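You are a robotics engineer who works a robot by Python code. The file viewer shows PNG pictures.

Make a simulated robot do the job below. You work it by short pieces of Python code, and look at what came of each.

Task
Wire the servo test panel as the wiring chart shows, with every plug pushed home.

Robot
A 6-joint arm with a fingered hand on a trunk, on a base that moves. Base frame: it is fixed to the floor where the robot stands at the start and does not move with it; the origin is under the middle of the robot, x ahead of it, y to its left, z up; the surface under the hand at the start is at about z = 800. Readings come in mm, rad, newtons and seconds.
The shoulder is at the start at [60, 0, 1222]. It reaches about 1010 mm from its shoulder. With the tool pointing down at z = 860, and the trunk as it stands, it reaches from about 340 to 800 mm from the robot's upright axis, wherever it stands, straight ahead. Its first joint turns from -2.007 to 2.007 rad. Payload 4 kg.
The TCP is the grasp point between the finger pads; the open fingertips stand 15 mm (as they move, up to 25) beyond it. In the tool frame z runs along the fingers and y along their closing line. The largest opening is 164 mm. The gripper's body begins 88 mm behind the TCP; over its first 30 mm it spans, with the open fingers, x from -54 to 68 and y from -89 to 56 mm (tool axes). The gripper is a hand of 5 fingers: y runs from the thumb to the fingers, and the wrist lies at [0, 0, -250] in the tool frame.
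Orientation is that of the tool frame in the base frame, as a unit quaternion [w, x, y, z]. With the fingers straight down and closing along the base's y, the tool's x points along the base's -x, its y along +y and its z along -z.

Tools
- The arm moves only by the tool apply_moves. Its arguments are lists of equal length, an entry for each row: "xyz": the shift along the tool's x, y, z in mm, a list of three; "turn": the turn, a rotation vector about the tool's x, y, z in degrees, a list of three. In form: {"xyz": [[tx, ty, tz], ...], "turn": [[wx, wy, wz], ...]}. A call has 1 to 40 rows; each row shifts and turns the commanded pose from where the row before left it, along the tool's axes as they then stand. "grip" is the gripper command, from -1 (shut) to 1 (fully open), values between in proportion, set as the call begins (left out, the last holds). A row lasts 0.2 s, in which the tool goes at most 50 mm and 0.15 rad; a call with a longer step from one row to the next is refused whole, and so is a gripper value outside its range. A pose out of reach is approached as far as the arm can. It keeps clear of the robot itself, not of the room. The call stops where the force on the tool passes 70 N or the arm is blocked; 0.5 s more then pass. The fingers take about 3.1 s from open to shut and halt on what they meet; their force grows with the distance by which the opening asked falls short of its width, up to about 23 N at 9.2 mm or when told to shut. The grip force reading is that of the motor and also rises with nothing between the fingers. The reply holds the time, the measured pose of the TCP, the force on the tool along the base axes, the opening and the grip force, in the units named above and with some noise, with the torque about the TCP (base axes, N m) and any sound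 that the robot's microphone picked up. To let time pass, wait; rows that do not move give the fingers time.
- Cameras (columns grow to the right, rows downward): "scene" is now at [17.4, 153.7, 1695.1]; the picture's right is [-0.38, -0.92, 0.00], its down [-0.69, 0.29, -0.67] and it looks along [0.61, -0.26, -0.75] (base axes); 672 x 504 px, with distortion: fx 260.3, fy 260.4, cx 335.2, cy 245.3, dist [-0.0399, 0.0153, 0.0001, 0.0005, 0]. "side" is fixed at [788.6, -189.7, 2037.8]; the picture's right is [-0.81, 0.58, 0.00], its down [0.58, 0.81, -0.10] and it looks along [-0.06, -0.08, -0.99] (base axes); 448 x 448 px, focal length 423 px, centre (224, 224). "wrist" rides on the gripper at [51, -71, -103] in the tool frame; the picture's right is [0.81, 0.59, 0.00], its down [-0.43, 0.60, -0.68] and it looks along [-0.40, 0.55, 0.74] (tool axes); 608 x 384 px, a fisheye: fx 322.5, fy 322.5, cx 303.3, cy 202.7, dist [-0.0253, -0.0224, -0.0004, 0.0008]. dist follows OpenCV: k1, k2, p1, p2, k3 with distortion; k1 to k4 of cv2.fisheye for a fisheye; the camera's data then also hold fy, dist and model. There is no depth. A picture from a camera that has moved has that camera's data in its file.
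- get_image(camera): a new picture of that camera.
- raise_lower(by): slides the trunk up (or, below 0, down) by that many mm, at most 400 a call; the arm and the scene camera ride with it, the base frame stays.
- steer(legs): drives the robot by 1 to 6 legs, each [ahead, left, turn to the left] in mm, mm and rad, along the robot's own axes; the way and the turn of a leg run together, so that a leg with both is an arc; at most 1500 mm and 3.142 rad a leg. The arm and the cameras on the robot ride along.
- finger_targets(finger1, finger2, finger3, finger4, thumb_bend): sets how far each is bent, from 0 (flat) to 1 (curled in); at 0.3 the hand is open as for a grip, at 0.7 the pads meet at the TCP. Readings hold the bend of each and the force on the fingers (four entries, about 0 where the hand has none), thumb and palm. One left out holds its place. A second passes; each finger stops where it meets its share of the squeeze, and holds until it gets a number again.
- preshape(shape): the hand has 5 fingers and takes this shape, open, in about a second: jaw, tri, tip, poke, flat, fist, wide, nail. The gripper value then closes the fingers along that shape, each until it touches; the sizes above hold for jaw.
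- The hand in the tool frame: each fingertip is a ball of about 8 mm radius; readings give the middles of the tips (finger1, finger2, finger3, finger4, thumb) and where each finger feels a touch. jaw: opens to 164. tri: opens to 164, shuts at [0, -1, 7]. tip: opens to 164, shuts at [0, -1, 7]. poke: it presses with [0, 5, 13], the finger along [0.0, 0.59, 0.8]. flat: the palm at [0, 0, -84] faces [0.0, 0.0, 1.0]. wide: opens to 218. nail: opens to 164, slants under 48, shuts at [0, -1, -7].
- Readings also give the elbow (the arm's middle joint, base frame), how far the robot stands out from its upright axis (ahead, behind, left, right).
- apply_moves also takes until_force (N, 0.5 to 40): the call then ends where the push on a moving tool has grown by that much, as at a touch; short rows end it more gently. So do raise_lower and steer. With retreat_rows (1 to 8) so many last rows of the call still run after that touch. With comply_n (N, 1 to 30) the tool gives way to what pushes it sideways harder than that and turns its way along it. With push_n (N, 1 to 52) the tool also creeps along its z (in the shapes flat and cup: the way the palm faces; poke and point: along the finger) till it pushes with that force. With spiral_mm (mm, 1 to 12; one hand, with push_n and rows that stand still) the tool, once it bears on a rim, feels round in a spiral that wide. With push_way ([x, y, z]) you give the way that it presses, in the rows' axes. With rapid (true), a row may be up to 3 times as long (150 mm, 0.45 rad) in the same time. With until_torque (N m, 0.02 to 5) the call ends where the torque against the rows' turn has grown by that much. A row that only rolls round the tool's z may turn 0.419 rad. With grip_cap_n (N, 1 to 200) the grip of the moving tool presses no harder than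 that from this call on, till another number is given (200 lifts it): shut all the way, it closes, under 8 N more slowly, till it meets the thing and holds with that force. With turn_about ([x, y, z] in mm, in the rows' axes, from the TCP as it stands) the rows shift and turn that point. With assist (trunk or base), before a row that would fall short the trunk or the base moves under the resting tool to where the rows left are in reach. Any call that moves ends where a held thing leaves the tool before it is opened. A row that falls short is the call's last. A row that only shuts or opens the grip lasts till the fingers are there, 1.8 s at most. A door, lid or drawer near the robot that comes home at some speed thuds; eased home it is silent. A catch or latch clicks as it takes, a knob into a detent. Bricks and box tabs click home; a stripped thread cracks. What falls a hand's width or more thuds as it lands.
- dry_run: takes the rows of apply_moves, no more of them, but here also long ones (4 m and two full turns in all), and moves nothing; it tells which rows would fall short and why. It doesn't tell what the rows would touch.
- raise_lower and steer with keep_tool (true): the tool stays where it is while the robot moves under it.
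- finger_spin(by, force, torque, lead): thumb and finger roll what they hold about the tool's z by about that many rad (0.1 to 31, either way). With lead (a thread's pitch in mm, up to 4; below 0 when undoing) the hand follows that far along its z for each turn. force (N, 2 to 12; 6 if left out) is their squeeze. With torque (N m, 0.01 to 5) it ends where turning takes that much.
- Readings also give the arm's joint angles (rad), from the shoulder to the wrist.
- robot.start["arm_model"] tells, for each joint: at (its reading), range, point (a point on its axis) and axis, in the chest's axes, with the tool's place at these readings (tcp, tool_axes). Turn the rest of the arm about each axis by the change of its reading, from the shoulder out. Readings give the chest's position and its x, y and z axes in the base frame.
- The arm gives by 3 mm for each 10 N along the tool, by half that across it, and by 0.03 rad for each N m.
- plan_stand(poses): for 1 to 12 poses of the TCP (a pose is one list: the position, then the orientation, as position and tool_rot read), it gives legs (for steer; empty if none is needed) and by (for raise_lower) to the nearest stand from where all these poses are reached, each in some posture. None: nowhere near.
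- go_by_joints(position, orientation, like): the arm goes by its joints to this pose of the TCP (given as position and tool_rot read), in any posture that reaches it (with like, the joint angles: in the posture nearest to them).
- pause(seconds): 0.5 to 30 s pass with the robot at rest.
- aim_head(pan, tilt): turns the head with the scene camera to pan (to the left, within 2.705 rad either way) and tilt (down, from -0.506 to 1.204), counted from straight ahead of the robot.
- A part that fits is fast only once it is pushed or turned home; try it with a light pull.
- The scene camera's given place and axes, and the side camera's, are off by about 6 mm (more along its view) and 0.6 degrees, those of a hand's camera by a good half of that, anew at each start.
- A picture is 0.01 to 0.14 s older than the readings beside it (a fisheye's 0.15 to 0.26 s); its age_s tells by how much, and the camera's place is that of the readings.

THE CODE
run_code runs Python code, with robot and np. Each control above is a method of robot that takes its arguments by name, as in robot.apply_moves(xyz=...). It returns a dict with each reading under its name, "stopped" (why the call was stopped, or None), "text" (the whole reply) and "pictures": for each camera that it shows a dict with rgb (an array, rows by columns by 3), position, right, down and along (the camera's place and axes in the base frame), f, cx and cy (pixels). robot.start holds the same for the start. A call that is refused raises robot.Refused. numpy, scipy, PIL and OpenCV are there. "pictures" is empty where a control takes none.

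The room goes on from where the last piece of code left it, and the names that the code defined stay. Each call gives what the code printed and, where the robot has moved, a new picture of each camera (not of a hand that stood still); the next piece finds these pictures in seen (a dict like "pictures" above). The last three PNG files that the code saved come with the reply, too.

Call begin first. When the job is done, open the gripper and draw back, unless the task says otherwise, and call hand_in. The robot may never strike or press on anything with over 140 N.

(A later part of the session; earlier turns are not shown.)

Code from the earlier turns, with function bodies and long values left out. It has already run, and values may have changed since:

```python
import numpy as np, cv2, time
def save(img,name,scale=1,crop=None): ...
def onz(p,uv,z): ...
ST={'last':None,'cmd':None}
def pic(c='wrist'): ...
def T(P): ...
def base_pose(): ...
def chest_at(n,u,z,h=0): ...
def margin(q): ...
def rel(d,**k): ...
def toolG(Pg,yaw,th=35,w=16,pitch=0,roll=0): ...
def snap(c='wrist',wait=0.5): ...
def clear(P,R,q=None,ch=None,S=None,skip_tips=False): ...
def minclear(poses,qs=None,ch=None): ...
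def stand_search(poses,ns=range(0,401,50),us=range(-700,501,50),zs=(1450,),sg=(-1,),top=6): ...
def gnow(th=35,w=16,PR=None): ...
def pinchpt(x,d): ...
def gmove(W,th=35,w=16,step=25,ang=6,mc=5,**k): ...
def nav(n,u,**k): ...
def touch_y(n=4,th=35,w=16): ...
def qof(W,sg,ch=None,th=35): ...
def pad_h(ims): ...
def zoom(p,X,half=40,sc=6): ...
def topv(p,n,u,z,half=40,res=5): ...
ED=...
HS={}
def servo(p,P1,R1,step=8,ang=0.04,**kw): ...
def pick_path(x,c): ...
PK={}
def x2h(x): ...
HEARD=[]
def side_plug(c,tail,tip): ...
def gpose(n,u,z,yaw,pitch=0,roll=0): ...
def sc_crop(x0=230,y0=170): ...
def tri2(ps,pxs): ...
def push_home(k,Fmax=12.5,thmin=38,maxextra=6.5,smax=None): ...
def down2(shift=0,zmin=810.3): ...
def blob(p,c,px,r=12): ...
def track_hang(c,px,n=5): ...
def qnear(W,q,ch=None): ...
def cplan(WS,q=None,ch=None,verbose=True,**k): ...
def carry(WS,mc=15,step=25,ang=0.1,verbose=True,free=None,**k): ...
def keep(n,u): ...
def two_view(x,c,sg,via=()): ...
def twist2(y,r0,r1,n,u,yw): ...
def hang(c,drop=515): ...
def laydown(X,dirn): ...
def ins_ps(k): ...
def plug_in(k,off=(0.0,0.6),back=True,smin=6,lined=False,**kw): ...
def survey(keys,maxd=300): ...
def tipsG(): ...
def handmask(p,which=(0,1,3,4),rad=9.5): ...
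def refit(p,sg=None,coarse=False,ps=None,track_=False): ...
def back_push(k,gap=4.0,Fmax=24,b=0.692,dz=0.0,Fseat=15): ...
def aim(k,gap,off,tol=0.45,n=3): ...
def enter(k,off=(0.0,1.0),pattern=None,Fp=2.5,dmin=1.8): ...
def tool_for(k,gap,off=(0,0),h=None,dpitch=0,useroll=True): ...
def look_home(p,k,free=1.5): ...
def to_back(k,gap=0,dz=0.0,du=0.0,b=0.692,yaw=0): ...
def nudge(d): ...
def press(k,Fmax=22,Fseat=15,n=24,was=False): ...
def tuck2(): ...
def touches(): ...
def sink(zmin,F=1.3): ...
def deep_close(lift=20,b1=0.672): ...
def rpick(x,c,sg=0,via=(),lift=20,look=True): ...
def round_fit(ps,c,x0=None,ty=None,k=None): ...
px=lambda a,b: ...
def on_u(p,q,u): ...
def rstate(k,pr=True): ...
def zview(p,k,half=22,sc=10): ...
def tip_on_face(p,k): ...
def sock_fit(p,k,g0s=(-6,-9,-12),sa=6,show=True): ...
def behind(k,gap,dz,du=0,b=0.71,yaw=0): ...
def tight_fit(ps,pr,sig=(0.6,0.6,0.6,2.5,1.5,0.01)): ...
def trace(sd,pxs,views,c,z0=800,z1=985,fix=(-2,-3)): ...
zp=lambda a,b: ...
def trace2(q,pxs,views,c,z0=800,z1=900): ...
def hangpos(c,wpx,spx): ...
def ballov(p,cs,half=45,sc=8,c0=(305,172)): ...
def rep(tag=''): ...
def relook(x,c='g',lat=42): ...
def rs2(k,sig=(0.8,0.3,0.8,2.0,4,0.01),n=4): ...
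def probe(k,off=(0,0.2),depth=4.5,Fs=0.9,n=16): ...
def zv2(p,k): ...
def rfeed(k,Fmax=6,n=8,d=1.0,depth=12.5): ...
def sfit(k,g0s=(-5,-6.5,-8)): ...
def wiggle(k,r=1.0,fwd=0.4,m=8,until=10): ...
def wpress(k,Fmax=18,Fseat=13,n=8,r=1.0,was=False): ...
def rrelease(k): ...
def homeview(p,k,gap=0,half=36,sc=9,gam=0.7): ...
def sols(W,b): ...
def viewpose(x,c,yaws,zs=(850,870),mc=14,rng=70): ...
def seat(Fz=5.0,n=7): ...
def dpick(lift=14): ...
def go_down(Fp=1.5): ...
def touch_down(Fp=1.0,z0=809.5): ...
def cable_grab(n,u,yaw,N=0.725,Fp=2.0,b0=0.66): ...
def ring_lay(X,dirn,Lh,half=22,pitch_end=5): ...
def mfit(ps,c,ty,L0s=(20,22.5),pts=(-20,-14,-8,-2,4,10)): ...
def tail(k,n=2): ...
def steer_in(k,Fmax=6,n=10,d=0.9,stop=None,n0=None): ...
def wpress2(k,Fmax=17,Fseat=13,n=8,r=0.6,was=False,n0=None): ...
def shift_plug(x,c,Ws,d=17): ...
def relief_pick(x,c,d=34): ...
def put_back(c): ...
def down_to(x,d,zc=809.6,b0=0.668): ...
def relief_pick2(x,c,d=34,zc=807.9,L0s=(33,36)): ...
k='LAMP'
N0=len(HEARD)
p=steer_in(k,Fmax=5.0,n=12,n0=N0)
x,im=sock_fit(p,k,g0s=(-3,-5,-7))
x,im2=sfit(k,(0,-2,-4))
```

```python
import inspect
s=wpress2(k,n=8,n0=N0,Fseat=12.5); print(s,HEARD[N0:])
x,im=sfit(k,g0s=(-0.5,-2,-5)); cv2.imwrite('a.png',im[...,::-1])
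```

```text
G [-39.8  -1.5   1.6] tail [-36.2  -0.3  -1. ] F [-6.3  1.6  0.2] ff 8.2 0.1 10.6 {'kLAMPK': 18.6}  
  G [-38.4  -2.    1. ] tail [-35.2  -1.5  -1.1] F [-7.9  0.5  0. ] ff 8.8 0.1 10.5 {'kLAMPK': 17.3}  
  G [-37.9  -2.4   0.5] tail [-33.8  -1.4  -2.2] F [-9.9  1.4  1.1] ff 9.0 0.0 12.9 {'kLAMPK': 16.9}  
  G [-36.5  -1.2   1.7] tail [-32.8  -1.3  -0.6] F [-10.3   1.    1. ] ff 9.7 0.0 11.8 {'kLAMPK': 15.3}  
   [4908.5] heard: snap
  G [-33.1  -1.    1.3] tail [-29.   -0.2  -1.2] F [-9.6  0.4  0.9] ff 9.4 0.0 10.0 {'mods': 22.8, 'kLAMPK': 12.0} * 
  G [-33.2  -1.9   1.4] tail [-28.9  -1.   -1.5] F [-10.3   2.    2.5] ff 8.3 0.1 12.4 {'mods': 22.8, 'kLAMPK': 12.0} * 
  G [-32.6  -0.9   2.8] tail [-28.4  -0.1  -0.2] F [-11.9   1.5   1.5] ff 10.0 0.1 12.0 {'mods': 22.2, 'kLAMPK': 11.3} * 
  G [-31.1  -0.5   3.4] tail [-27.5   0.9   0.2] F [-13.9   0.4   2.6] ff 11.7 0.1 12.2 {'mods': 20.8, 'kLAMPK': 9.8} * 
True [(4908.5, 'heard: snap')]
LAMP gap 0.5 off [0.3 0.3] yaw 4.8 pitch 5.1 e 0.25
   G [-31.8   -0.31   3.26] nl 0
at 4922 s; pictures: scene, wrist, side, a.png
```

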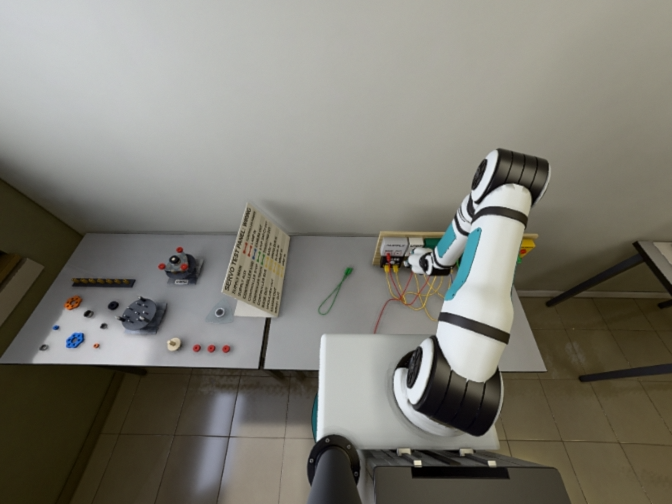

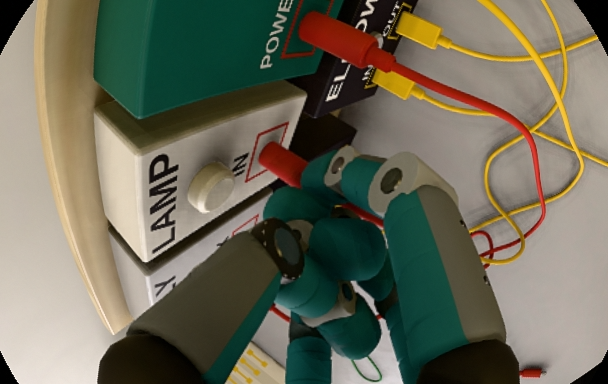

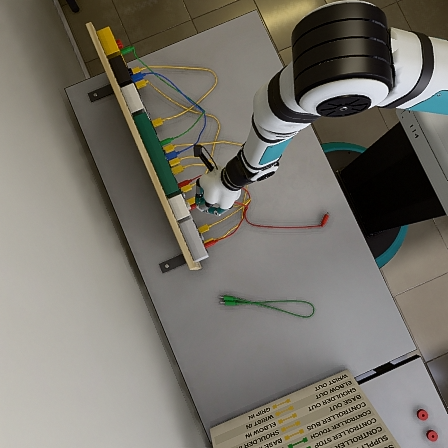

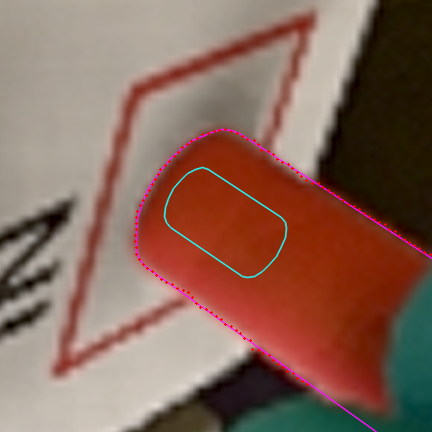

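```python
rrelease(k); print(gnow())
ims=survey(['LAMP','POWER','MAIN','BUS'])
if ims: cv2.imwrite('a.png',np.hstack(ims)[...,::-1])
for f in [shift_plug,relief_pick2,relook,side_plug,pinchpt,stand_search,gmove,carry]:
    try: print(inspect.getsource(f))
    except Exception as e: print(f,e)
```

```text
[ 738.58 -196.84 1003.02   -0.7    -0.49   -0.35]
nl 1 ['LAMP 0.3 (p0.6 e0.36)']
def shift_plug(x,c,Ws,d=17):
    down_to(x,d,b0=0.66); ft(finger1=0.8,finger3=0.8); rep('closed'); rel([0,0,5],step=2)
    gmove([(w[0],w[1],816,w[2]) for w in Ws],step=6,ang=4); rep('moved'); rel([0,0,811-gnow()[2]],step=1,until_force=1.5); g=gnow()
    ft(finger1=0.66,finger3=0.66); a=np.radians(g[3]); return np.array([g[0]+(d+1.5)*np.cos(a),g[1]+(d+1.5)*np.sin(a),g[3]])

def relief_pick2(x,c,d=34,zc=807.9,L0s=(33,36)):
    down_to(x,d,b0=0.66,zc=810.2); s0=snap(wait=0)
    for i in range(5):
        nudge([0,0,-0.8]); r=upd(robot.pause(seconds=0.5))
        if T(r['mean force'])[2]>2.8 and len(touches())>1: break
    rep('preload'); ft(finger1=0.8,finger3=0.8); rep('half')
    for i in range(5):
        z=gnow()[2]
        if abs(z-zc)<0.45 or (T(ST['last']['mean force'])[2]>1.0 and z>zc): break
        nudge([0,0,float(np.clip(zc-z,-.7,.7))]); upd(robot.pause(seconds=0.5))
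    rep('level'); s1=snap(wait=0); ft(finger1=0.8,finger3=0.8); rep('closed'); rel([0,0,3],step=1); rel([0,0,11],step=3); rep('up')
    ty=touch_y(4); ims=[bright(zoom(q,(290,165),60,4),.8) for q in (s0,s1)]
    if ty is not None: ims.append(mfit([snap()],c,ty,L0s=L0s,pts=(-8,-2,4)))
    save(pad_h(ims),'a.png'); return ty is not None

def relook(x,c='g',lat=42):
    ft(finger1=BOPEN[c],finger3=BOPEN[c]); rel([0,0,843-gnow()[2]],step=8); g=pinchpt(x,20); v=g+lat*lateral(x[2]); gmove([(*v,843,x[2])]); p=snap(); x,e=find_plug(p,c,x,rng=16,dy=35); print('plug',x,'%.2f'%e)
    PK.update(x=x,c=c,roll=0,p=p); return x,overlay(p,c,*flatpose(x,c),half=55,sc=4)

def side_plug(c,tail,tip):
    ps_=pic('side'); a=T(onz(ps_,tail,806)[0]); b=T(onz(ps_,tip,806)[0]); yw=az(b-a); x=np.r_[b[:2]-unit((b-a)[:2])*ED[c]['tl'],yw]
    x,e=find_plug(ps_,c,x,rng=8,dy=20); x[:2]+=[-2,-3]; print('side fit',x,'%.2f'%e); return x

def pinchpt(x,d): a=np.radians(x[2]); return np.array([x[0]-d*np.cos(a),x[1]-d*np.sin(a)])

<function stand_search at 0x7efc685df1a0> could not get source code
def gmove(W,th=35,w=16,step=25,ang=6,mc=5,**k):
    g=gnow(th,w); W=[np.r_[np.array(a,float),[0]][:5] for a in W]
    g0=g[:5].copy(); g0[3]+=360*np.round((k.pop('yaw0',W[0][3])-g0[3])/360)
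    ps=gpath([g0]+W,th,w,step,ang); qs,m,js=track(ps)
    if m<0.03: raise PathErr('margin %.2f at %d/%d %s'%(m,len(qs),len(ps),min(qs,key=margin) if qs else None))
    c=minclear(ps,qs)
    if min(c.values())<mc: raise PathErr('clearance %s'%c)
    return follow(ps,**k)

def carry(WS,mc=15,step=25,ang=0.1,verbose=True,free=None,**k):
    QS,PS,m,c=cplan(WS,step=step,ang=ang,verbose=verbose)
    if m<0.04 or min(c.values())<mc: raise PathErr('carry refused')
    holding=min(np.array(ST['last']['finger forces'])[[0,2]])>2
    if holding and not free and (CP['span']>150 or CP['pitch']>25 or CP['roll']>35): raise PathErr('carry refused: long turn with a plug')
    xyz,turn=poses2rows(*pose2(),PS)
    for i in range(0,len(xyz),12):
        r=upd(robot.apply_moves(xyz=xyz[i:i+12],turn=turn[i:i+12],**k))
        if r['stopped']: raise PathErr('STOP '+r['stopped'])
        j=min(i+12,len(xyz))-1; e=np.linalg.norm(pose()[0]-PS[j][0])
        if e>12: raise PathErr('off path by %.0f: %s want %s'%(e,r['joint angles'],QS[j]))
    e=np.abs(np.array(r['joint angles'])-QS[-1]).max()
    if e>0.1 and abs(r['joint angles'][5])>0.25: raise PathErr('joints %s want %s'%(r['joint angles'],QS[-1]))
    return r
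at 4936 s; pictures: scene, wrist, side, a.png
```

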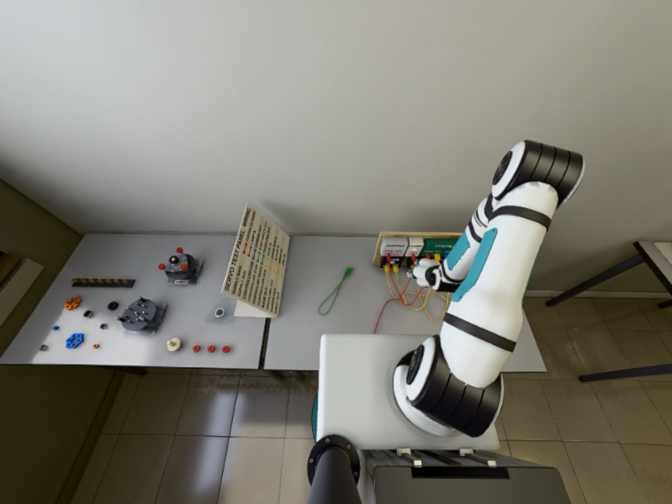

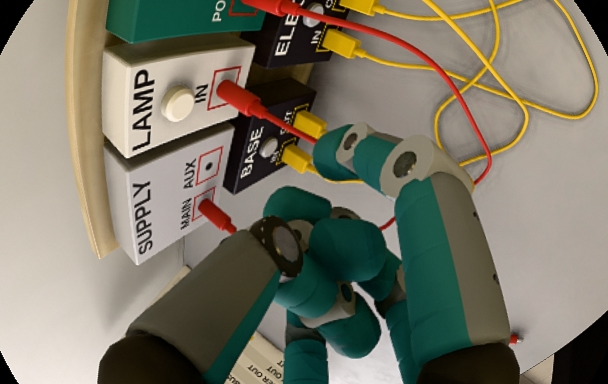

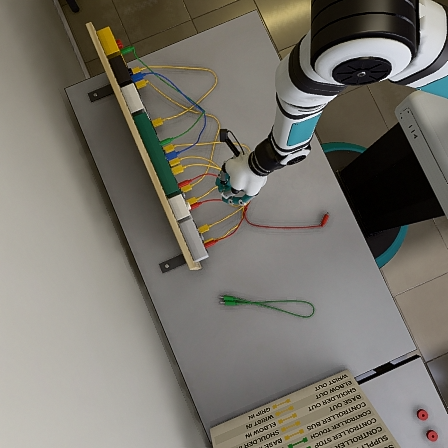

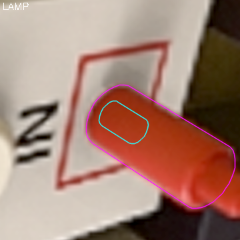

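```python
ps_=pic('side'); save(zoom(ps_,(300,215),50,8),'a.png'); print(ED)
```

```text
(poses, ns=range(0, 401, 50), us=range(-700, 501, 50), zs=(1450,), sg=(-1,), top=6)
{'y': {'L': np.float64(27.239630869376565), 'W': np.float64(17.074195006923226), 'H': np.float64(11.490974433093484), 'c': 0.5, 'tl': 12.5, 'tw': np.float64(12.18342015581312), 'th': np.float64(7.662938039549335), 'tc': 0.8}, 'b': {'L': 27.3, 'W': 17.0, 'H': 11.5, 'c': 0.5, 'tl': 9.8, 'tw': 12.0, 'th': 4.5, 'tc': 0.8}, 'r': {'L': np.float64(27.703883722796036), 'W': np.float64(12.791270006318094), 'H': np.float64(12.791270006318094), 'c': 0.7, 'tl': np.float64(9.15494407504464), 'tw': np.float64(5.395438444863657), 'th': np.float64(5.395438444863657), 'tc': np.float64(1.2597572741576606)}, 'g': {'L': 26.5, 'W': 12.9, 'H': 12.9, 'c': 0.7, 'tl': 13.7, 'tw': 3.5, 'th': 3.5, 'tc': 0.7}}
at 4936 s; pictures: a.png
```

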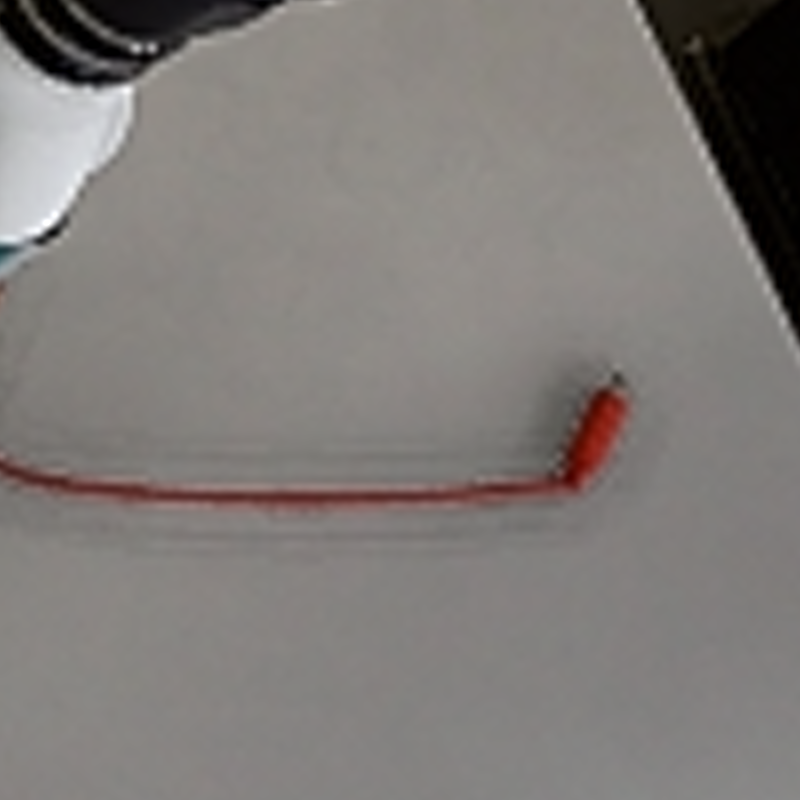

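```python
c='r'; x=side_plug(c,(321.9,225.6),(327.5,211.9)); print(x)
for px in [(300,227),(275,227),(250,223),(246,210)]: print(T(onz(ps_,px,802)[0]))
g=pinchpt(x,17)
Ws=[(g[0]+5,g[1]-30,-85),(g[0]+25,g[1]-55,-55),(g[0]+55,g[1]-70,-25),(g[0]+95,g[1]-75,-5)]
P=[gpose(*w) for w in pick_path(x,c)]+[gpose(w[0],w[1],811,w[2]) for w in Ws]
print(stand_search(P,sg=(-1,)))
save(topv(ps_,600,-100,803,half=230,res=2),'a.png')
```

```text
side fit [ 472.78  -41.86 -141.71] 0.12
[ 472.78  -41.86 -141.71]
[559.88 -38.41 802.  ]
[627.1  -67.71 802.  ]
[ 689.54 -107.78  802.  ]
[ 684.74 -147.68  802.  ]
[]
at 4936 s; pictures: a.png
```

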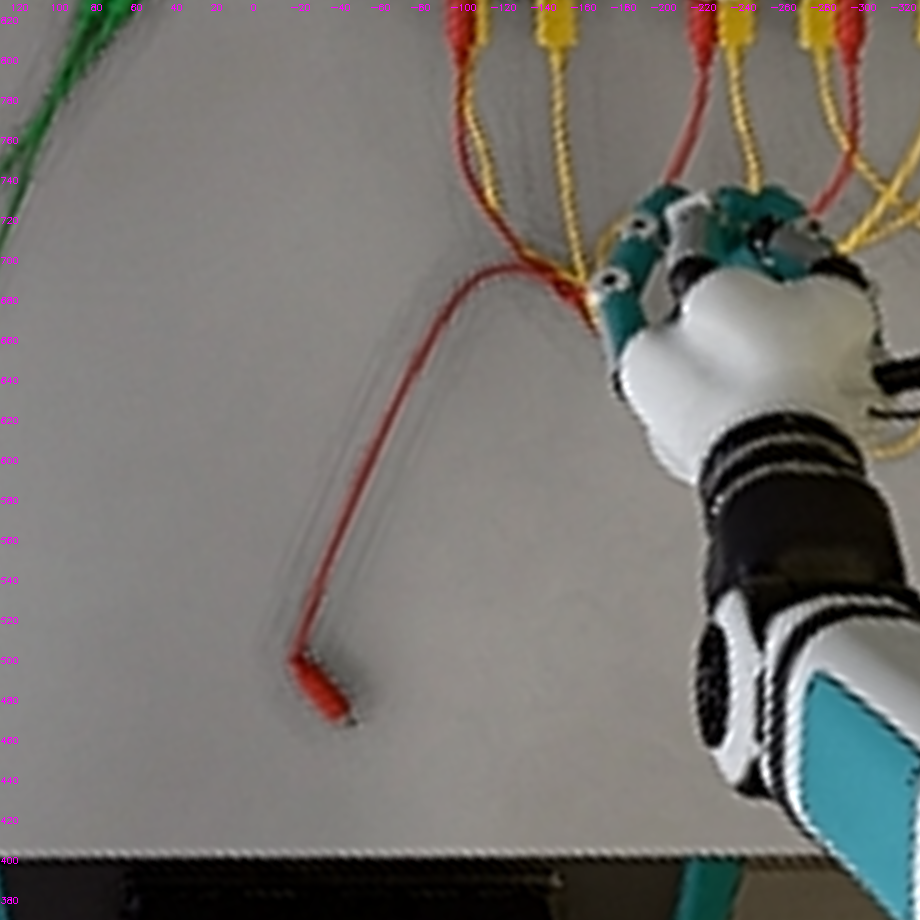

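```python
x[2]=-138
xr=np.r_[pinchpt(x,27.7),x[2]+180]; g=pinchpt(xr,14); print(xr,g)
def revW(tail,hd): a=np.radians(hd); return (tail[0]+24*np.cos(a),tail[1]+24*np.sin(a),hd-180)
Ws=[revW((503,-20),190),revW((503,-15),160),revW((503,5),125),revW((515,30),95),revW((530,50),80)]; print(Ws)
P=[gpose(*w) for w in pick_path(xr,c)]+[gpose(w[0],w[1],811,w[2]) for w in Ws]
print(stand_search(P,ns=range(-100,301,50),sg=(-1,)))
x2=np.array([535,88,85]); P2=[gpose(*w) for w in pick_path(x2,c)]
print(stand_search(P2,ns=range(-100,301,50),sg=(-1,)))
print(stand_search(P2+P,ns=range(-100,301,50),sg=(-1,)))
```

```text
[493.37 -23.32  42.  ] [482.96 -32.69]
[(np.float64(479.364613927707), np.float64(-24.16755626400633), 10), (np.float64(480.4473771011382), np.float64(-6.791516560183947), -20), (np.float64(489.2341655275749), np.float64(24.6596490629358), -55), (np.float64(512.9082621740562), np.float64(53.908672754201895), -85), (np.float64(534.1675562640063), np.float64(73.63538607229299), -100)]
[]
[(np.float64(0.36), 100, 100, 1450, 0.4, np.float64(0.59), [0.52, 1.21, 0.0, 1.96, -1.97, -0.6, -2.55], [0.48, 1.22, 0.0, 1.86, -2.04, -0.64, -2.42]), (np.float64(0.36), 50, 50, 1450, 0.5, np.float64(0.61), [0.35, 1.22, 0.0, 1.89, -1.88, -0.62, -2.46], [0.33, 1.24, 0.0, 1.79, -1.97, -0.65, -2.32]), (np.float64(0.36), 50, 0, 1450, 0.44, np.float64(0.61), [0.23, 1.21, 0.0, 1.93, -1.71, -0.61, -2.52], [0.22, 1.23, 0.0, 1.82, -1.82, -0.63, -2.36]), (np.float64(0.36), 50, -50, 1450, 0.4, np.float64(0.61), [0.1, 1.21, 0.0, 1.95, -1.55, -0.61, -2.55], [0.1, 1.22, 0.0, 1.85, -1.68, -0.61, -2.39]), (np.float64(0.36), 50, -100, 1450, 0.4, np.float64(0.61), [-0.04, 1.21, 0.0, 1.96, -1.41, -0.61, -2.56], [-0.03, 1.22, 0.0, 1.85, -1.55, -0.61, -2.4]), (np.float64(0.36), 50, -150, 1450, 0.42, np.float64(0.6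), [-0.17, 1.21, 0.0, 1.94, -1.3, -0.61, -2.53], [-0.15, 1.23, 0.0, 1.84, -1.45, -0.6, -2.38])]
[]
at 4936 s; pictures: none, as the robot has not moved
```

```python
def hdrange(n,u,b,z=811,mc=10):
    out=[]
    for hd in range(-180,180,10):
        try: q=qof((n,u,z,hd),-1,chest_at(b[0],b[1],1450))
        except Exception as e: q=None
        if q is not None and margin(q)>0.1: out.append(hd)
    return out
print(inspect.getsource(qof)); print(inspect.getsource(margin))
for b in [(50,-100),(50,100),(50,250),(0,-300),(100,100),(100,-300),(150,0),(-50,0)]:
    print(b,hdrange(485,-20,b))
```

```text
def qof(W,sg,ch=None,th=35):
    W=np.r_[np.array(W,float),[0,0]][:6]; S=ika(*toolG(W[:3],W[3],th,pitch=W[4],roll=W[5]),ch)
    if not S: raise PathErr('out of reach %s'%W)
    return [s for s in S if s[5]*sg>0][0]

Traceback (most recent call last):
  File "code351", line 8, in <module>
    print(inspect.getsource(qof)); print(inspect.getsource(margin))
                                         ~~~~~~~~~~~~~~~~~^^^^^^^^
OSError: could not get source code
at 4936 s; pictures: none, as the robot has not moved
```

```python
for b in [(50,-100),(50,100),(50,250),(0,-300),(100,100),(100,-300),(150,0),(-50,0),(-100,0),(-150,100),(0,300)]:
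    print(b,hdrange(485,-20,b))
```

```text
(50, -100) [-120, -110, -100, -90, -80, -70, -60, -50, -40, -30, -20, -10, 0, 10, 20, 30, 40, 50, 60, 70, 80, 90, 100, 110, 120, 130, 140, 150]
(50, 100) [-150, -140, -130, -120, -110, -100, -90, -80, -70, -60, -50, -40, -30, -20, -10, 0, 10, 20, 30, 40, 50, 60, 70, 80, 90, 100, 110, 120]
(50, 250) [-170, -160, -130, -120, -110, -100, -90, -80, -70, -60, -50, -40, -30, -20, -10, 0, 10, 20, 30, 40, 50, 60, 70, 80, 90]
(0, -300) [-30, -20, -10, 0, 10, 20, 30, 40, 50, 60, 70, 80, 90, 100, 110, 120, 130, 140, 150, 160]
(100, 100) [-160, -150, -140, -130, -120, -110, -100, -90, -80, -70, -60, -50, -40, -30, -20, -10, 0, 10, 40, 50, 60, 70, 80, 90, 100, 110, 120]
(100, -300) [-90, -80, -70, -60, -50, -40, -30, -20, -10, 0, 10, 20, 30, 40, 50, 60, 70, 80, 90, 100, 110, 120, 130, 140, 150, 160, 170]
(150, 0) [-150, -140, -130, -120, -110, -100, -90, -80, -70, -60, -50, -40, -30, -20, -10, 0, 10, 90, 100, 110, 120, 130, 140]
(-50, 0) [-130, -90, -80, -70, -60, -50, -40, -30, -20, -10, 0, 10, 20, 30, 40, 50, 60, 70, 80, 90, 100, 110, 120, 130]
(-100, 0) [-60, -50, -40, -30, -20, -10, 0, 10, 20, 30, 40, 50, 60, 70, 80, 90, 100, 110, 120]
(-150, 100) [-50, -40, -30, -20, -10, 0, 10, 20, 30, 40, 50, 60, 70, 80]
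(0, 300) [-90, -80, -70, -60, -50, -40, -30, -20, -10, 0, 10, 20, 30, 40, 50, 60, 70, 80]
at 4936 s; pictures: none, as the robot has not moved
```

```python
for b in [(50,-100),(50,50),(100,100)]:
    print(b)
    for hd in range(-160,161,30):
        try: q=qof((485,-20,811,hd),-1,chest_at(b[0],b[1],1450)); print('  ',hd,np.array(q)[[0,1,3,4,5,6]].round(2),round(margin(q),2))
        except Exception as e: print('  ',hd,e)
print([ (j['range']) for j in robot.start['arm_model']['joints']] if isinstance(robot.start['arm_model'],dict) and 'joints' in robot.start['arm_model'] else robot.start['arm_model'])
print(ST['last']['joint angles'])
```

```text
(50, -100)
   -160 [-0.25  1.63  1.16  3.07 -0.96 -2.56] -0.21
   -130 [-0.38  1.6   1.25  2.78 -0.88 -2.69] 0.08
   -100 [-0.5   1.56  1.42  2.4  -0.72 -2.71] 0.3
   -70 [-0.58  1.52  1.62  1.79 -0.61 -2.5 ] 0.5
   -40 [-0.57  1.52  1.81  1.04 -0.69 -2.23] 0.73
   -10 [-0.42  1.55  1.93  0.42 -0.9  -2.28] 0.51
   20 [-0.13  1.56  1.95 -0.15 -0.97 -2.61] 0.39
   50 [ 0.1   1.53  1.87 -0.74 -0.79 -2.83] 0.18
   80 [ 0.17  1.52  1.72 -1.44 -0.62 -2.67] 0.33
   110 [ 0.13  1.54  1.52 -2.15 -0.66 -2.38] 0.62
   140 [ 0.02  1.58  1.32 -2.62 -0.81 -2.31] 0.24
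(50, 50)
   -160 [ 0.04  1.61  1.22  2.86 -0.9  -2.66] 0.0
   -130 [-0.08  1.57  1.38  2.51 -0.76 -2.71] 0.29
   -100 [-0.17  1.53  1.58  1.97 -0.62 -2.57] 0.43
   -70 [-0.19  1.52  1.77  1.22 -0.65 -2.27] 0.73
   -40 [-0.08  1.54  1.91  0.56 -0.86 -2.23] 0.56
   -10 [ 0.19  1.56  1.96 -0.01 -0.99 -2.52] 0.42
   20 [ 0.46  1.54  1.9  -0.58 -0.85 -2.81] 0.19
   50 [ 0.56  1.52  1.76 -1.25 -0.64 -2.75] 0.25
   80 [ 0.54  1.53  1.57 -1.99 -0.63 -2.45] 0.55
   110 [ 0.45  1.57  1.37 -2.52 -0.76 -2.31] 0.34
   140 [ 0.32  1.61  1.22 -2.87 -0.91 -2.37] -0.01
(100, 100)
   -160 [ 0.15  1.56  1.39  2.74 -0.78 -2.64] 0.13
   -130 [ 0.03  1.53  1.55  2.31 -0.65 -2.59] 0.41
   -100 [-0.06  1.52  1.73  1.66 -0.59 -2.33] 0.67
   -70 [-0.05  1.54  1.89  0.95 -0.74 -2.1 ] 0.67
   -40 [ 0.13  1.58  1.99  0.38 -1.   -2.24] 0.42
   -10 [ 0.47  1.59  2.01 -0.2  -1.06 -2.66] 0.34
   20 [ 0.72  1.55  1.93 -0.76 -0.82 -2.92] 0.08
   50 [ 0.78  1.52  1.78 -1.42 -0.62 -2.79] 0.21
   80 [ 0.71  1.52  1.6  -2.13 -0.62 -2.49] 0.51
   110 [ 0.6   1.55  1.44 -2.62 -0.74 -2.38] 0.24
   140 [ 0.45  1.58  1.33 -2.95 -0.84 -2.44] -0.09
{'at': [0.68399, 0.08971, 0.0, 1.82352, -0.00017, 1.22819, -2.25479], 'range': [[-1.95477, 1.95477], [-0.31416, 2.70526], [0.0, 0.0], [0.03491, 2.56563], [-2.86234, 2.86234], [-1.41372, 1.41372], [-3.00197, 3.00197]], 'point': [[59.2, 0.0, -99.6], [59.1, 0.0, 0.4], [66.4, -6.0, 105.8], [113.5, -44.5, 348.3], [218.0, -129.7, 341.6], [418.8, -293.3, 249.4], [418.8, -293.3, 179.4]], 'axis': [[0.0007, 0.0, -1.0], [0.6319, 0.7751, 0.0004], [0.0, 0.0, 0.0], [0.6319, 0.7751, 0.0004], [0.7303, -0.5952, -0.3354], [0.6319, 0.7751, 0.0003], [0.0007, -0.0001, -1.0]], 'slides': [False, False, False, False, False, False, False], 'tcp': [418.9, -293.4, -0.6], 'tool_axes': [[-1.0, 0.0, -0.0007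], [0.0, 1.0, -0.0001], [0.0007, -0.0001, -1.0]]}
[0.447, 0.955, 0.0, 2.251, -0.394, -0.679, -2.567]
at 4936 s; pictures: none, as the robot has not moved
```

```python
g=pinchpt(x,17)
Ws=[(472,-55,-112),(472,-90,-90),(482,-140,-80),(497,-185,-72)]
def chk(Wl,b):
    ch_=chest_at(b[0],b[1],1450); out=[]
    for W in Wl:
        try:
            q=qof(W,-1,ch_); c_=minclear([toolG(W[:3],W[3],35)],[q],ch_); out.append((round(float(margin(q)),2),min(c_,key=c_.get),round(float(min(c_.values())))))
        except Exception as e: out.append(str(e)[:20])
    return out
Wl=pick_path(x,c)+[(w[0],w[1],811,w[2]) for w in Ws]+pick_path(np.array([503,-200,-72]),c)+[(600,-150,1000,-30),(715,-133,985,0)]
for b in [(100,100),(100,50),(150,50),(150,0),(120,20)]: print(b,chk(Wl,b))
```

```text
(100, 100) [(0.25, 'table', 112), (0.27, 'table', 34), (0.34, 'table', 34), (0.34, 'table', 2), (0.33, 'table', 112), (0.6, 'table', 2), (0.75, 'table', 2), (0.69, 'table', 2), (0.66, 'table', 2), (0.54, 'table', 112), (0.63, 'table', 34), (0.66, 'table', 34), (0.66, 'table', 2), (0.47, 'table', 112), (0.43, 'table', 192), (0.78, 'pMAIN', 84)]
(100, 50) [(0.29, 'table', 112), (0.3, 'table', 34), (0.29, 'table', 34), (0.29, 'table', 2), (0.28, 'table', 112), (0.59, 'table', 2), (0.75, 'table', 2), (0.7, 'table', 2), (0.66, 'table', 2), (0.51, 'table', 112), (0.69, 'table', 34), (0.63, 'table', 34), (0.65, 'table', 2), (0.43, 'table', 112), (0.37, 'table', 192), (0.7, 'pMAIN', 84)]
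(150, 50) [(0.38, 'table', 112), (0.39, 'table', 34), (0.38, 'table', 34), (0.38, 'table', 2), (0.36, 'table', 112), (0.76, 'table', 2), (0.65, 'table', 2), (0.62, 'table', 2), (0.57, 'table', 2), (0.4, 'table', 112), (0.6, 'table', 34), (0.54, 'table', 34), (0.55, 'table', 2), (0.33, 'table', 112), (0.26, 'table', 192), (0.57, 'pMAIN', 84)]
(150, 0) [(0.27, 'table', 112), (0.28, 'table', 34), (0.24, 'table', 34), (0.24, 'table', 2), (0.23, 'table', 112), (0.76, 'table', 2), (0.66, 'table', 2), (0.62, 'table', 2), (0.58, 'table', 2), (0.38, 'table', 112), (0.58, 'table', 34), (0.52, 'table', 34), (0.58, 'table', 2), (0.31, 'table', 112), (0.21, 'table', 192), (0.52, 'pMAIN', 84)]
(120, 20) [(0.27, 'table', 112), (0.28, 'table', 34), (0.26, 'table', 34), (0.25, 'table', 2), (0.24, 'table', 112), (0.65, 'table', 2), (0.71, 'table', 2), (0.68, 'table', 2), (0.63, 'table', 2), (0.45, 'table', 112), (0.65, 'table', 34), (0.58, 'table', 34), (0.62, 'table', 2), (0.38, 'table', 112), (0.3, 'table', 192), (0.6, 'pMAIN', 84)]
at 4936 s; pictures: none, as the robot has not moved
```

```python
gmove([(700,-195,1040,0)]); r=nav(135,60); print(r['stopped'],base_pose(),gnow())
pp=pick_path(x,c); carry([((*pp[0][:2],1000,-70),-1),(pp[0],-1)]); gmove([(*pp[1][:2],860,pp[1][3])])
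x,im=relook(x,c); save(im,'a.png')
```

```text
base (array([136.51,  56.48]), np.float64(-0.0020604322738040637)) None
None (array([136.51,  56.48]), np.float64(-0.0020604322738040637)) [ 592.    -86.89 1040.65   -0.26    0.13    0.12]
carry 31 rows margin 0.12 {} yaw -5..-138 (span 132) pitch -5..5 roll 1 q [ 0.01  1.23  1.78  2.5  -0.71 -2.65]
plug [ 474.7   -42.86 -140.12] 0.05
at 4951 s; pictures: scene, wrist, side, a.png
```

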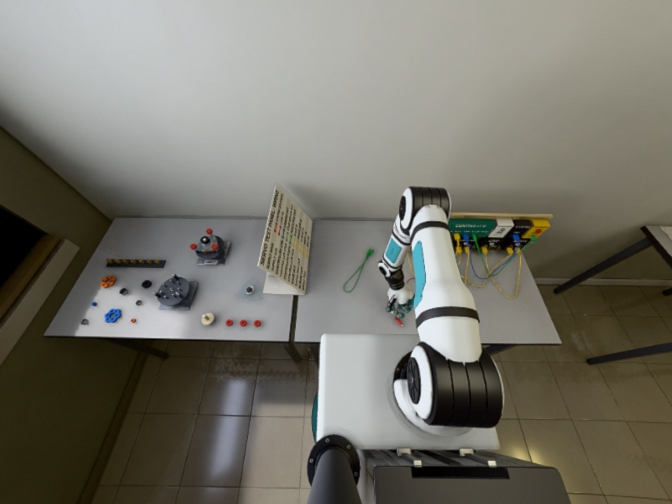

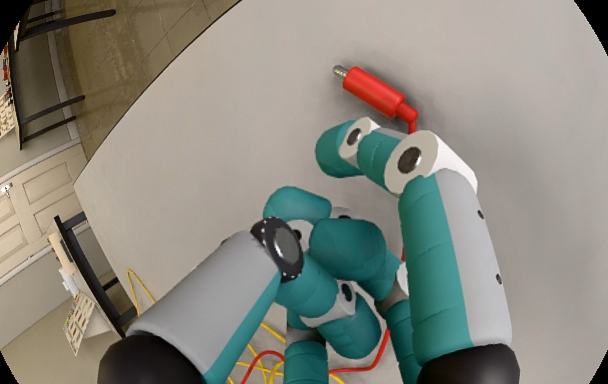

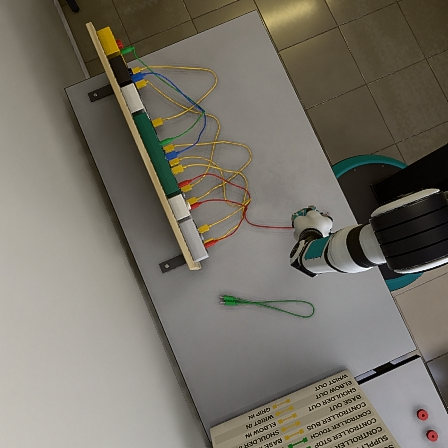

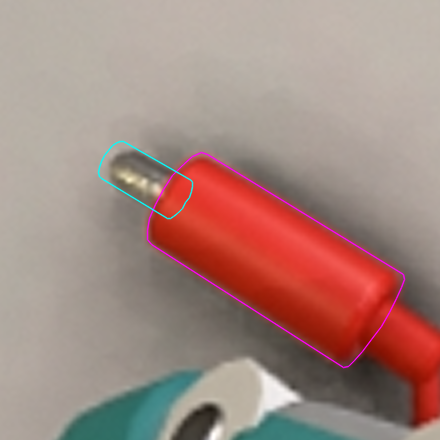

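```python
Ws=[(476,-50,-120),(472,-85,-95),(480,-135,-80),(495,-185,-74)]
x=shift_plug(x,c,Ws,d=16); print(x)
x,im=relook(x,c); save(im,'a.png')
```

```text
down b 0.66 0.66 f1 [  0.8 -15.3   0.1] f3 [ 0.2 14.8 -0.2] ff 0.0 0.1 T [] F [ 0.1  0.2 -0.2] z 810.7
   off [-0.4 -0. ]
closed b 0.7 0.71 f1 [ 1.9 -9.3  4.5] f3 [2.  9.8 5.3] ff 7.7 7.3 T [(1, [3.4, -5.8, -1.8]), (3, [3.4, 5.4, -2.3])] F [-0.1 -0.3  0.3] z 810.6
moved b 0.7 0.71 f1 [ 1.9 -9.3  4.5] f3 [1.5 9.1 4.9] ff 8.3 7.2 T [(1, [2.8, -6.4, -1.7]), (3, [2.6, 5.4, -1.9])] F [-0.1 -0.7  0.2] z 815.4
[ 501.35 -199.64  -73.86]
plug [ 500.85 -198.48  -72.34] 0.06
at 4986 s; pictures: scene, wrist, side, a.png
```

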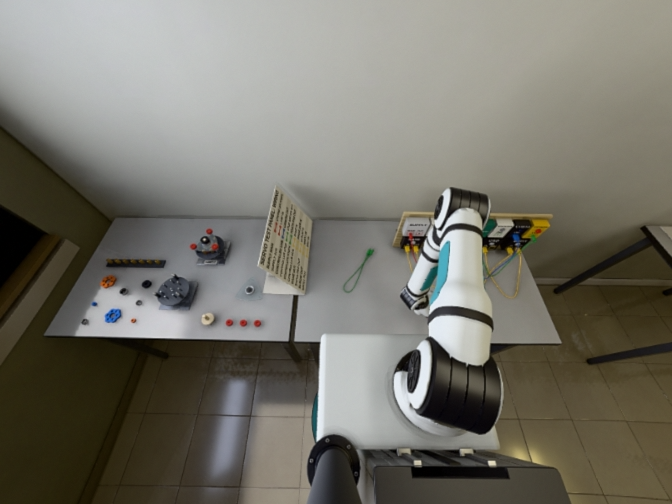

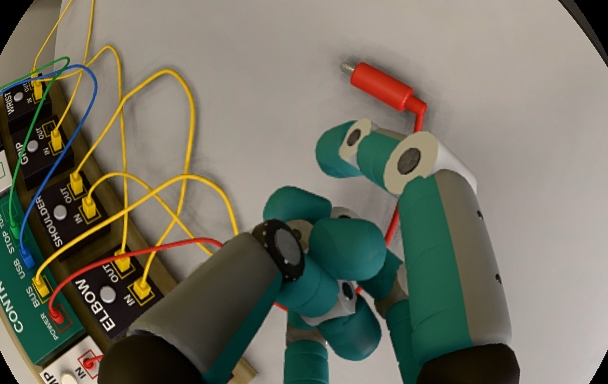

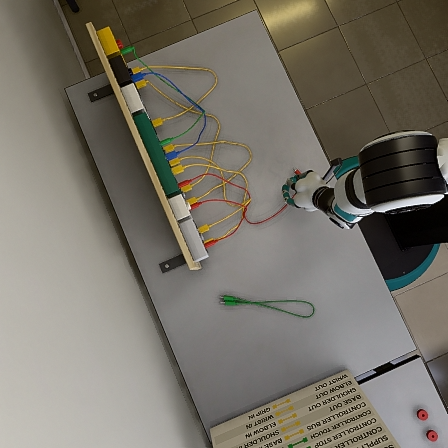

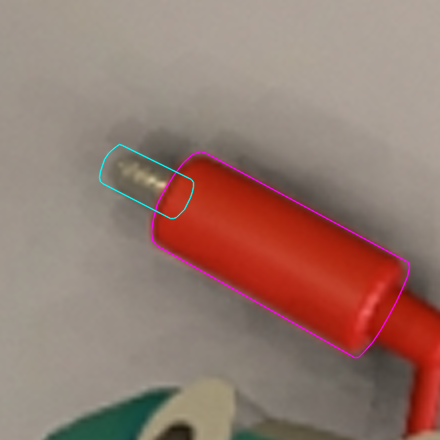

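```python
p=PK['p']
for px,z in [((423,108),806),((419,128),805),((398,212),802),((387,247),802)]: print(T(onz(p,px,z)[0]))
ps_=pic('side'); save(topv(ps_,600,-150,803,half=200,res=2),'a.png')
b=base_pose()[0]
for hd in (-110,-120,-130,-140): print(hd,chk([(505,-215,811,hd),(540,-240,843,hd)],b),chk([(505,-215,811,hd),(540,-240,843,hd)],(140,-80)))
```

```text
[ 489.61 -164.82  806.  ]
[ 498.23 -159.37  805.  ]
[ 540.18 -133.02  802.  ]
[ 561.75 -119.63  802.  ]
-110 [(0.53, 'table', 2), (0.35, 'table', 34)] [(0.65, 'table', 2), (0.5, 'table', 34)]
-120 [(0.42, 'table', 2), (0.25, 'table', 34)] [(0.55, 'table', 2), (0.41, 'table', 34)]
-130 [(0.33, 'table', 2), (0.18, 'table', 34)] [(0.47, 'table', 2), (0.35, 'table', 34)]
-140 [(0.27, 'table', 2), (0.14, 'table', 34)] [(0.42, 'table', 2), (0.31, 'table', 34)]
at 4986 s; pictures: a.png
```

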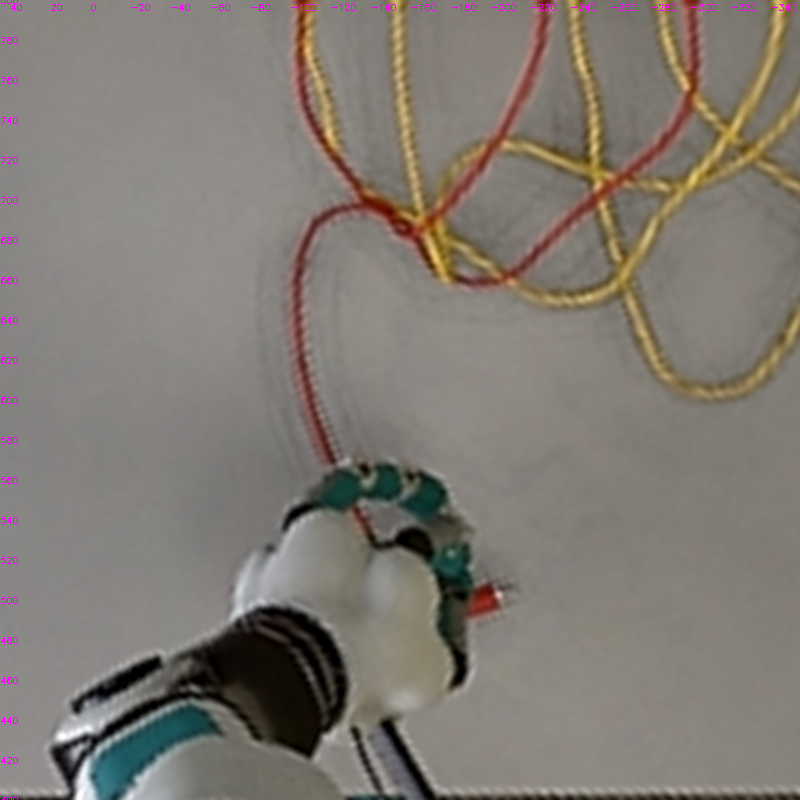

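```python
rel([0,0,40]); keep(140,-60)
x,im=relook(x,c)
Ws=[(505,-205,-85),(514,-225,-100),(510,-238,-122)]
x=shift_plug(x,c,Ws,d=16); print(x)
x,im=relook(x,c); save(im,'a.png')
```

```text
base (array([141.32, -61.73]), np.float64(-0.001355628298596201)) None
None [ 535.97 -170.47  885.15  -73.68   -0.43    0.23] [-0.105, 1.316, 0.0, 2.056, 1.098, -0.693, -2.147]
plug [ 502.78 -199.04  -72.24] 0.05
down b 0.66 0.67 f1 [  1.9 -15.7   0.7] f3 [ 0.2 14.3  0.5] ff 0.7 0.4 T [(1, [3.5, -12.6, -9.0]), (3, [2.8, 10.2, -10.0])] F [-0.1  0.1  1.3] z 810.2
   off [-0.5 -0.3]
closed b 0.68 0.71 f1 [  1.8 -12.6   1.4] f3 [ 0.2 10.6  4.4] ff 5.1 5.2 T [(1, [1.4, -7.1, -0.4]), (3, [0.9, 5.1, 3.0])] F [-0.2  0.  -0.1] z 809.7
moved b 0.68 0.71 f1 [  1.8 -12.6   1.4] f3 [ 0.2 10.6  4.4] ff 5.1 5.2 T [(1, [2.8, -6.6, 1.2]), (3, [1.7, 4.9, 1.8])] F [ 0.3 -0.2 -0.2] z 816.9
[ 501.81 -252.57 -121.72]
plug [ 503.39 -249.94 -115.85] 0.06
at 5023 s; pictures: scene, wrist, side, a.png
```

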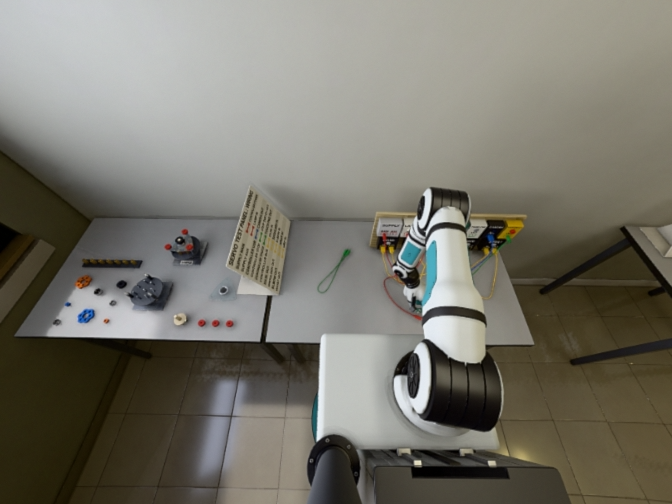

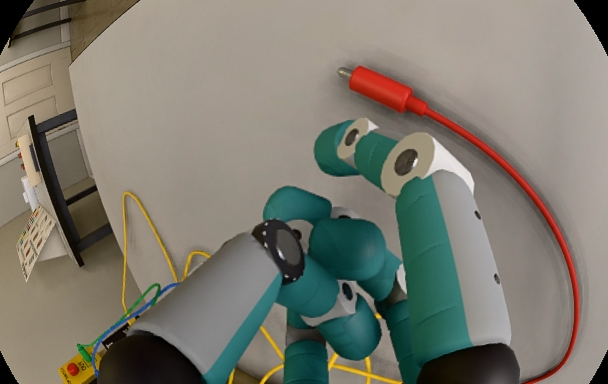

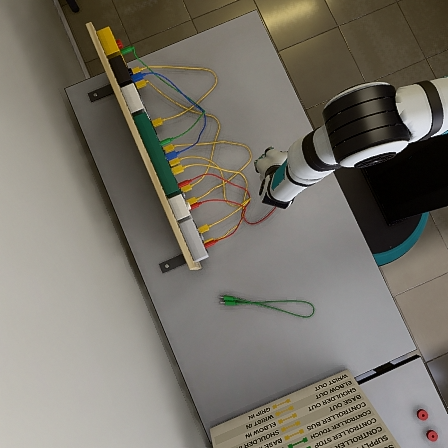

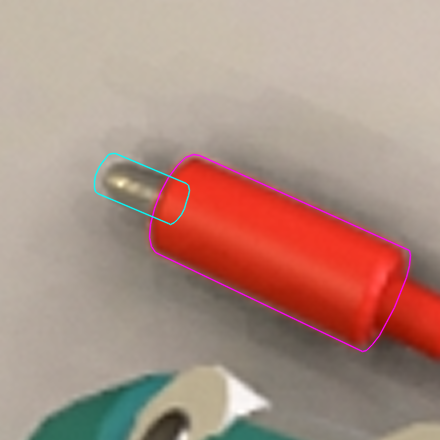

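```python
x,im=relook(x,c); ok=relief_pick2(x,c,d=34); print(ok)
```

```text
plug [ 503.24 -249.75 -116.01] 0.06
down b 0.67 0.65 f1 [ -0.  -14.6   0.9] f3 [ 3.7 17.9  1.6] ff 0.0 0.0 T [] F [ 0.2 -0.1  1.2] z 809.4
   off [ 0.9 -1.3]
preload b 0.66 0.67 f1 [  0.3 -17.7   0.7] f3 [ 1.1 15.5 -0.1] ff 2.1 2.8 T [(1, [1.8, -13.7, -9.0]), (3, [3.6, 11.5, -8.6])] F [0.7 0.2 5.1] z 809.3
half b 0.7 0.73 f1 [  0.7 -11.3   3.4] f3 [0.8 3.8 7.5] ff 3.5 4.0 T [(1, [1.6, -4.2, 2.3]), (3, [2.5, 0.0, 1.0])] F [ 0.4  0.3 -0.1] z 809.1
level b 0.7 0.73 f1 [  0.7 -11.3   3.4] f3 [0.8 3.8 7.5] ff 3.7 4.0 T [(1, [2.6, -5.9, 1.4]), (3, [1.0, 1.9, 1.2])] F [-0.3  0.2 -0. ] z 808.1
closed b 0.7 0.73 f1 [  1.2 -10.4   4.9] f3 [1.1 5.2 7.5] ff 6.6 7.6 T [(1, [4.1, -7.4, 1.0]), (3, [3.0, 2.1, 1.4])] F [0.5 0.3 0.1] z 808.1
up b 0.7 0.73 f1 [  1.2 -10.4   4.9] f3 [1.1 5.2 7.5] ff 6.5 7.8 T [(1, [4.0, -6.1, 2.1]), (3, [2.7, 0.9, 1.9])] F [ 0.6  0.3 -0.1] z 822.0
  fit [34.1 -2.6  1.9 -5.1  1.5 -0. ] e 0.18 n 154
  fit [34.1 -2.6  1.9 -5.   1.5 -0. ] e 0.18 n 154
True
at 5056 s; pictures: scene, wrist, side, a.png
```

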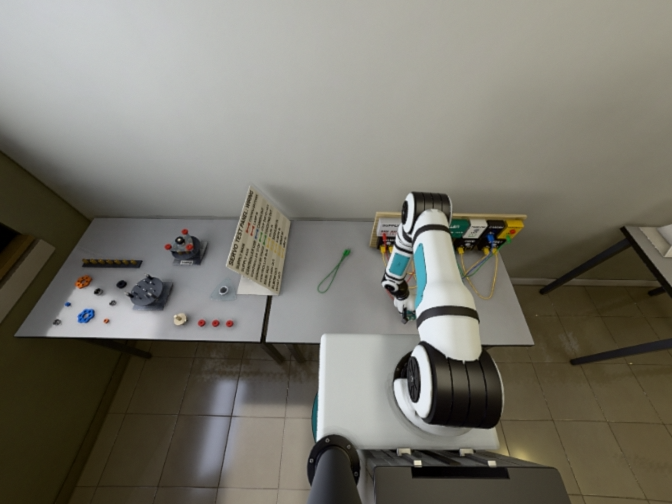

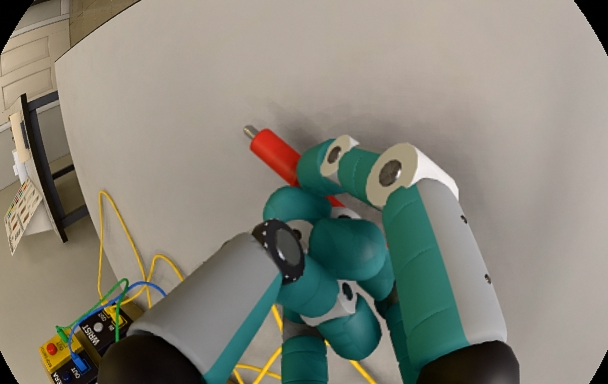

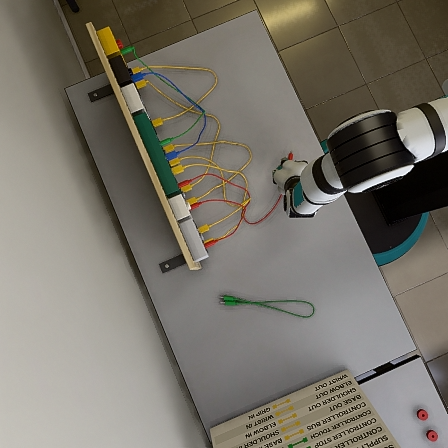

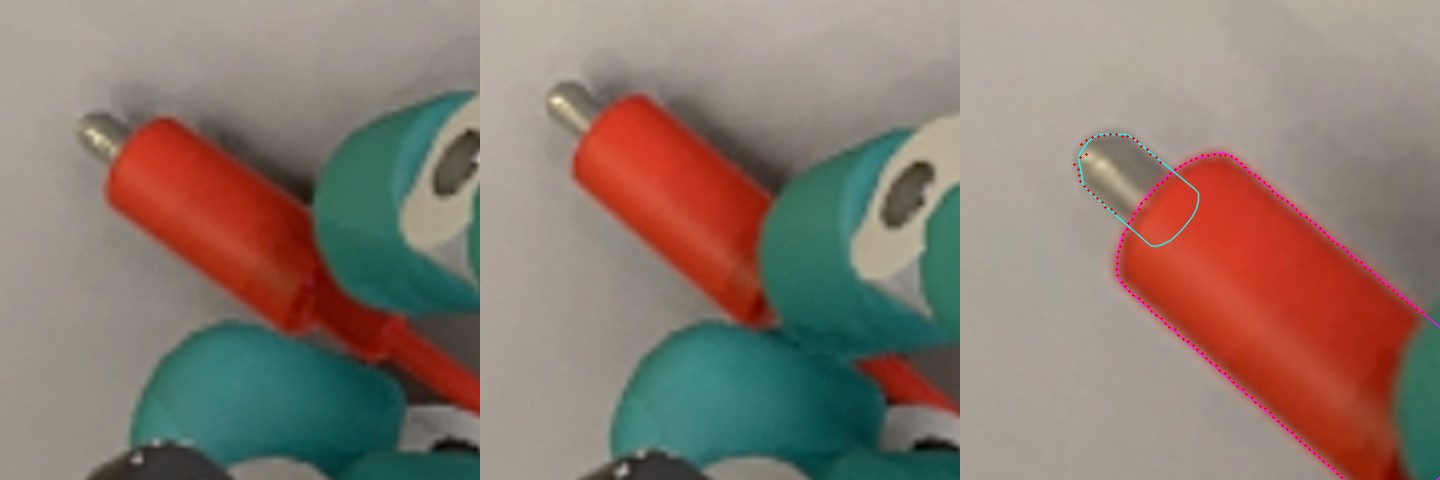

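```python
k='AUX'
gmove([(522,-215,880,-105),(540,-190,940,-75)],step=12,ang=4); rep('1')
gmove([(575,-160,975,-40),(610,-140,985,-10)],step=12,ang=4); rep('2')
print(ST['last']['joint angles'])
```

```text
1 b 0.71 0.73 f1 [  1.2 -10.4   4.9] f3 [1.1 5.2 7.5] ff 6.7 8.1 T [(1, [4.0, -6.6, 2.3]), (3, [2.6, 0.8, 0.8])] F [ 0.  -0.4 -0.1] z 938.0
2 b 0.71 0.73 f1 [  1.2 -10.4   4.9] f3 [1.1 5.2 7.5] ff 6.8 8.1 T [(1, [3.4, -7.4, 0.9]), (3, [3.1, 1.7, 0.8])] F [-0.   0.3  0.2] z 986.5
[0.194, 1.012, 0.0, 2.339, -0.016, -0.82, -2.529]
at 5065 s; pictures: scene, wrist, side
```

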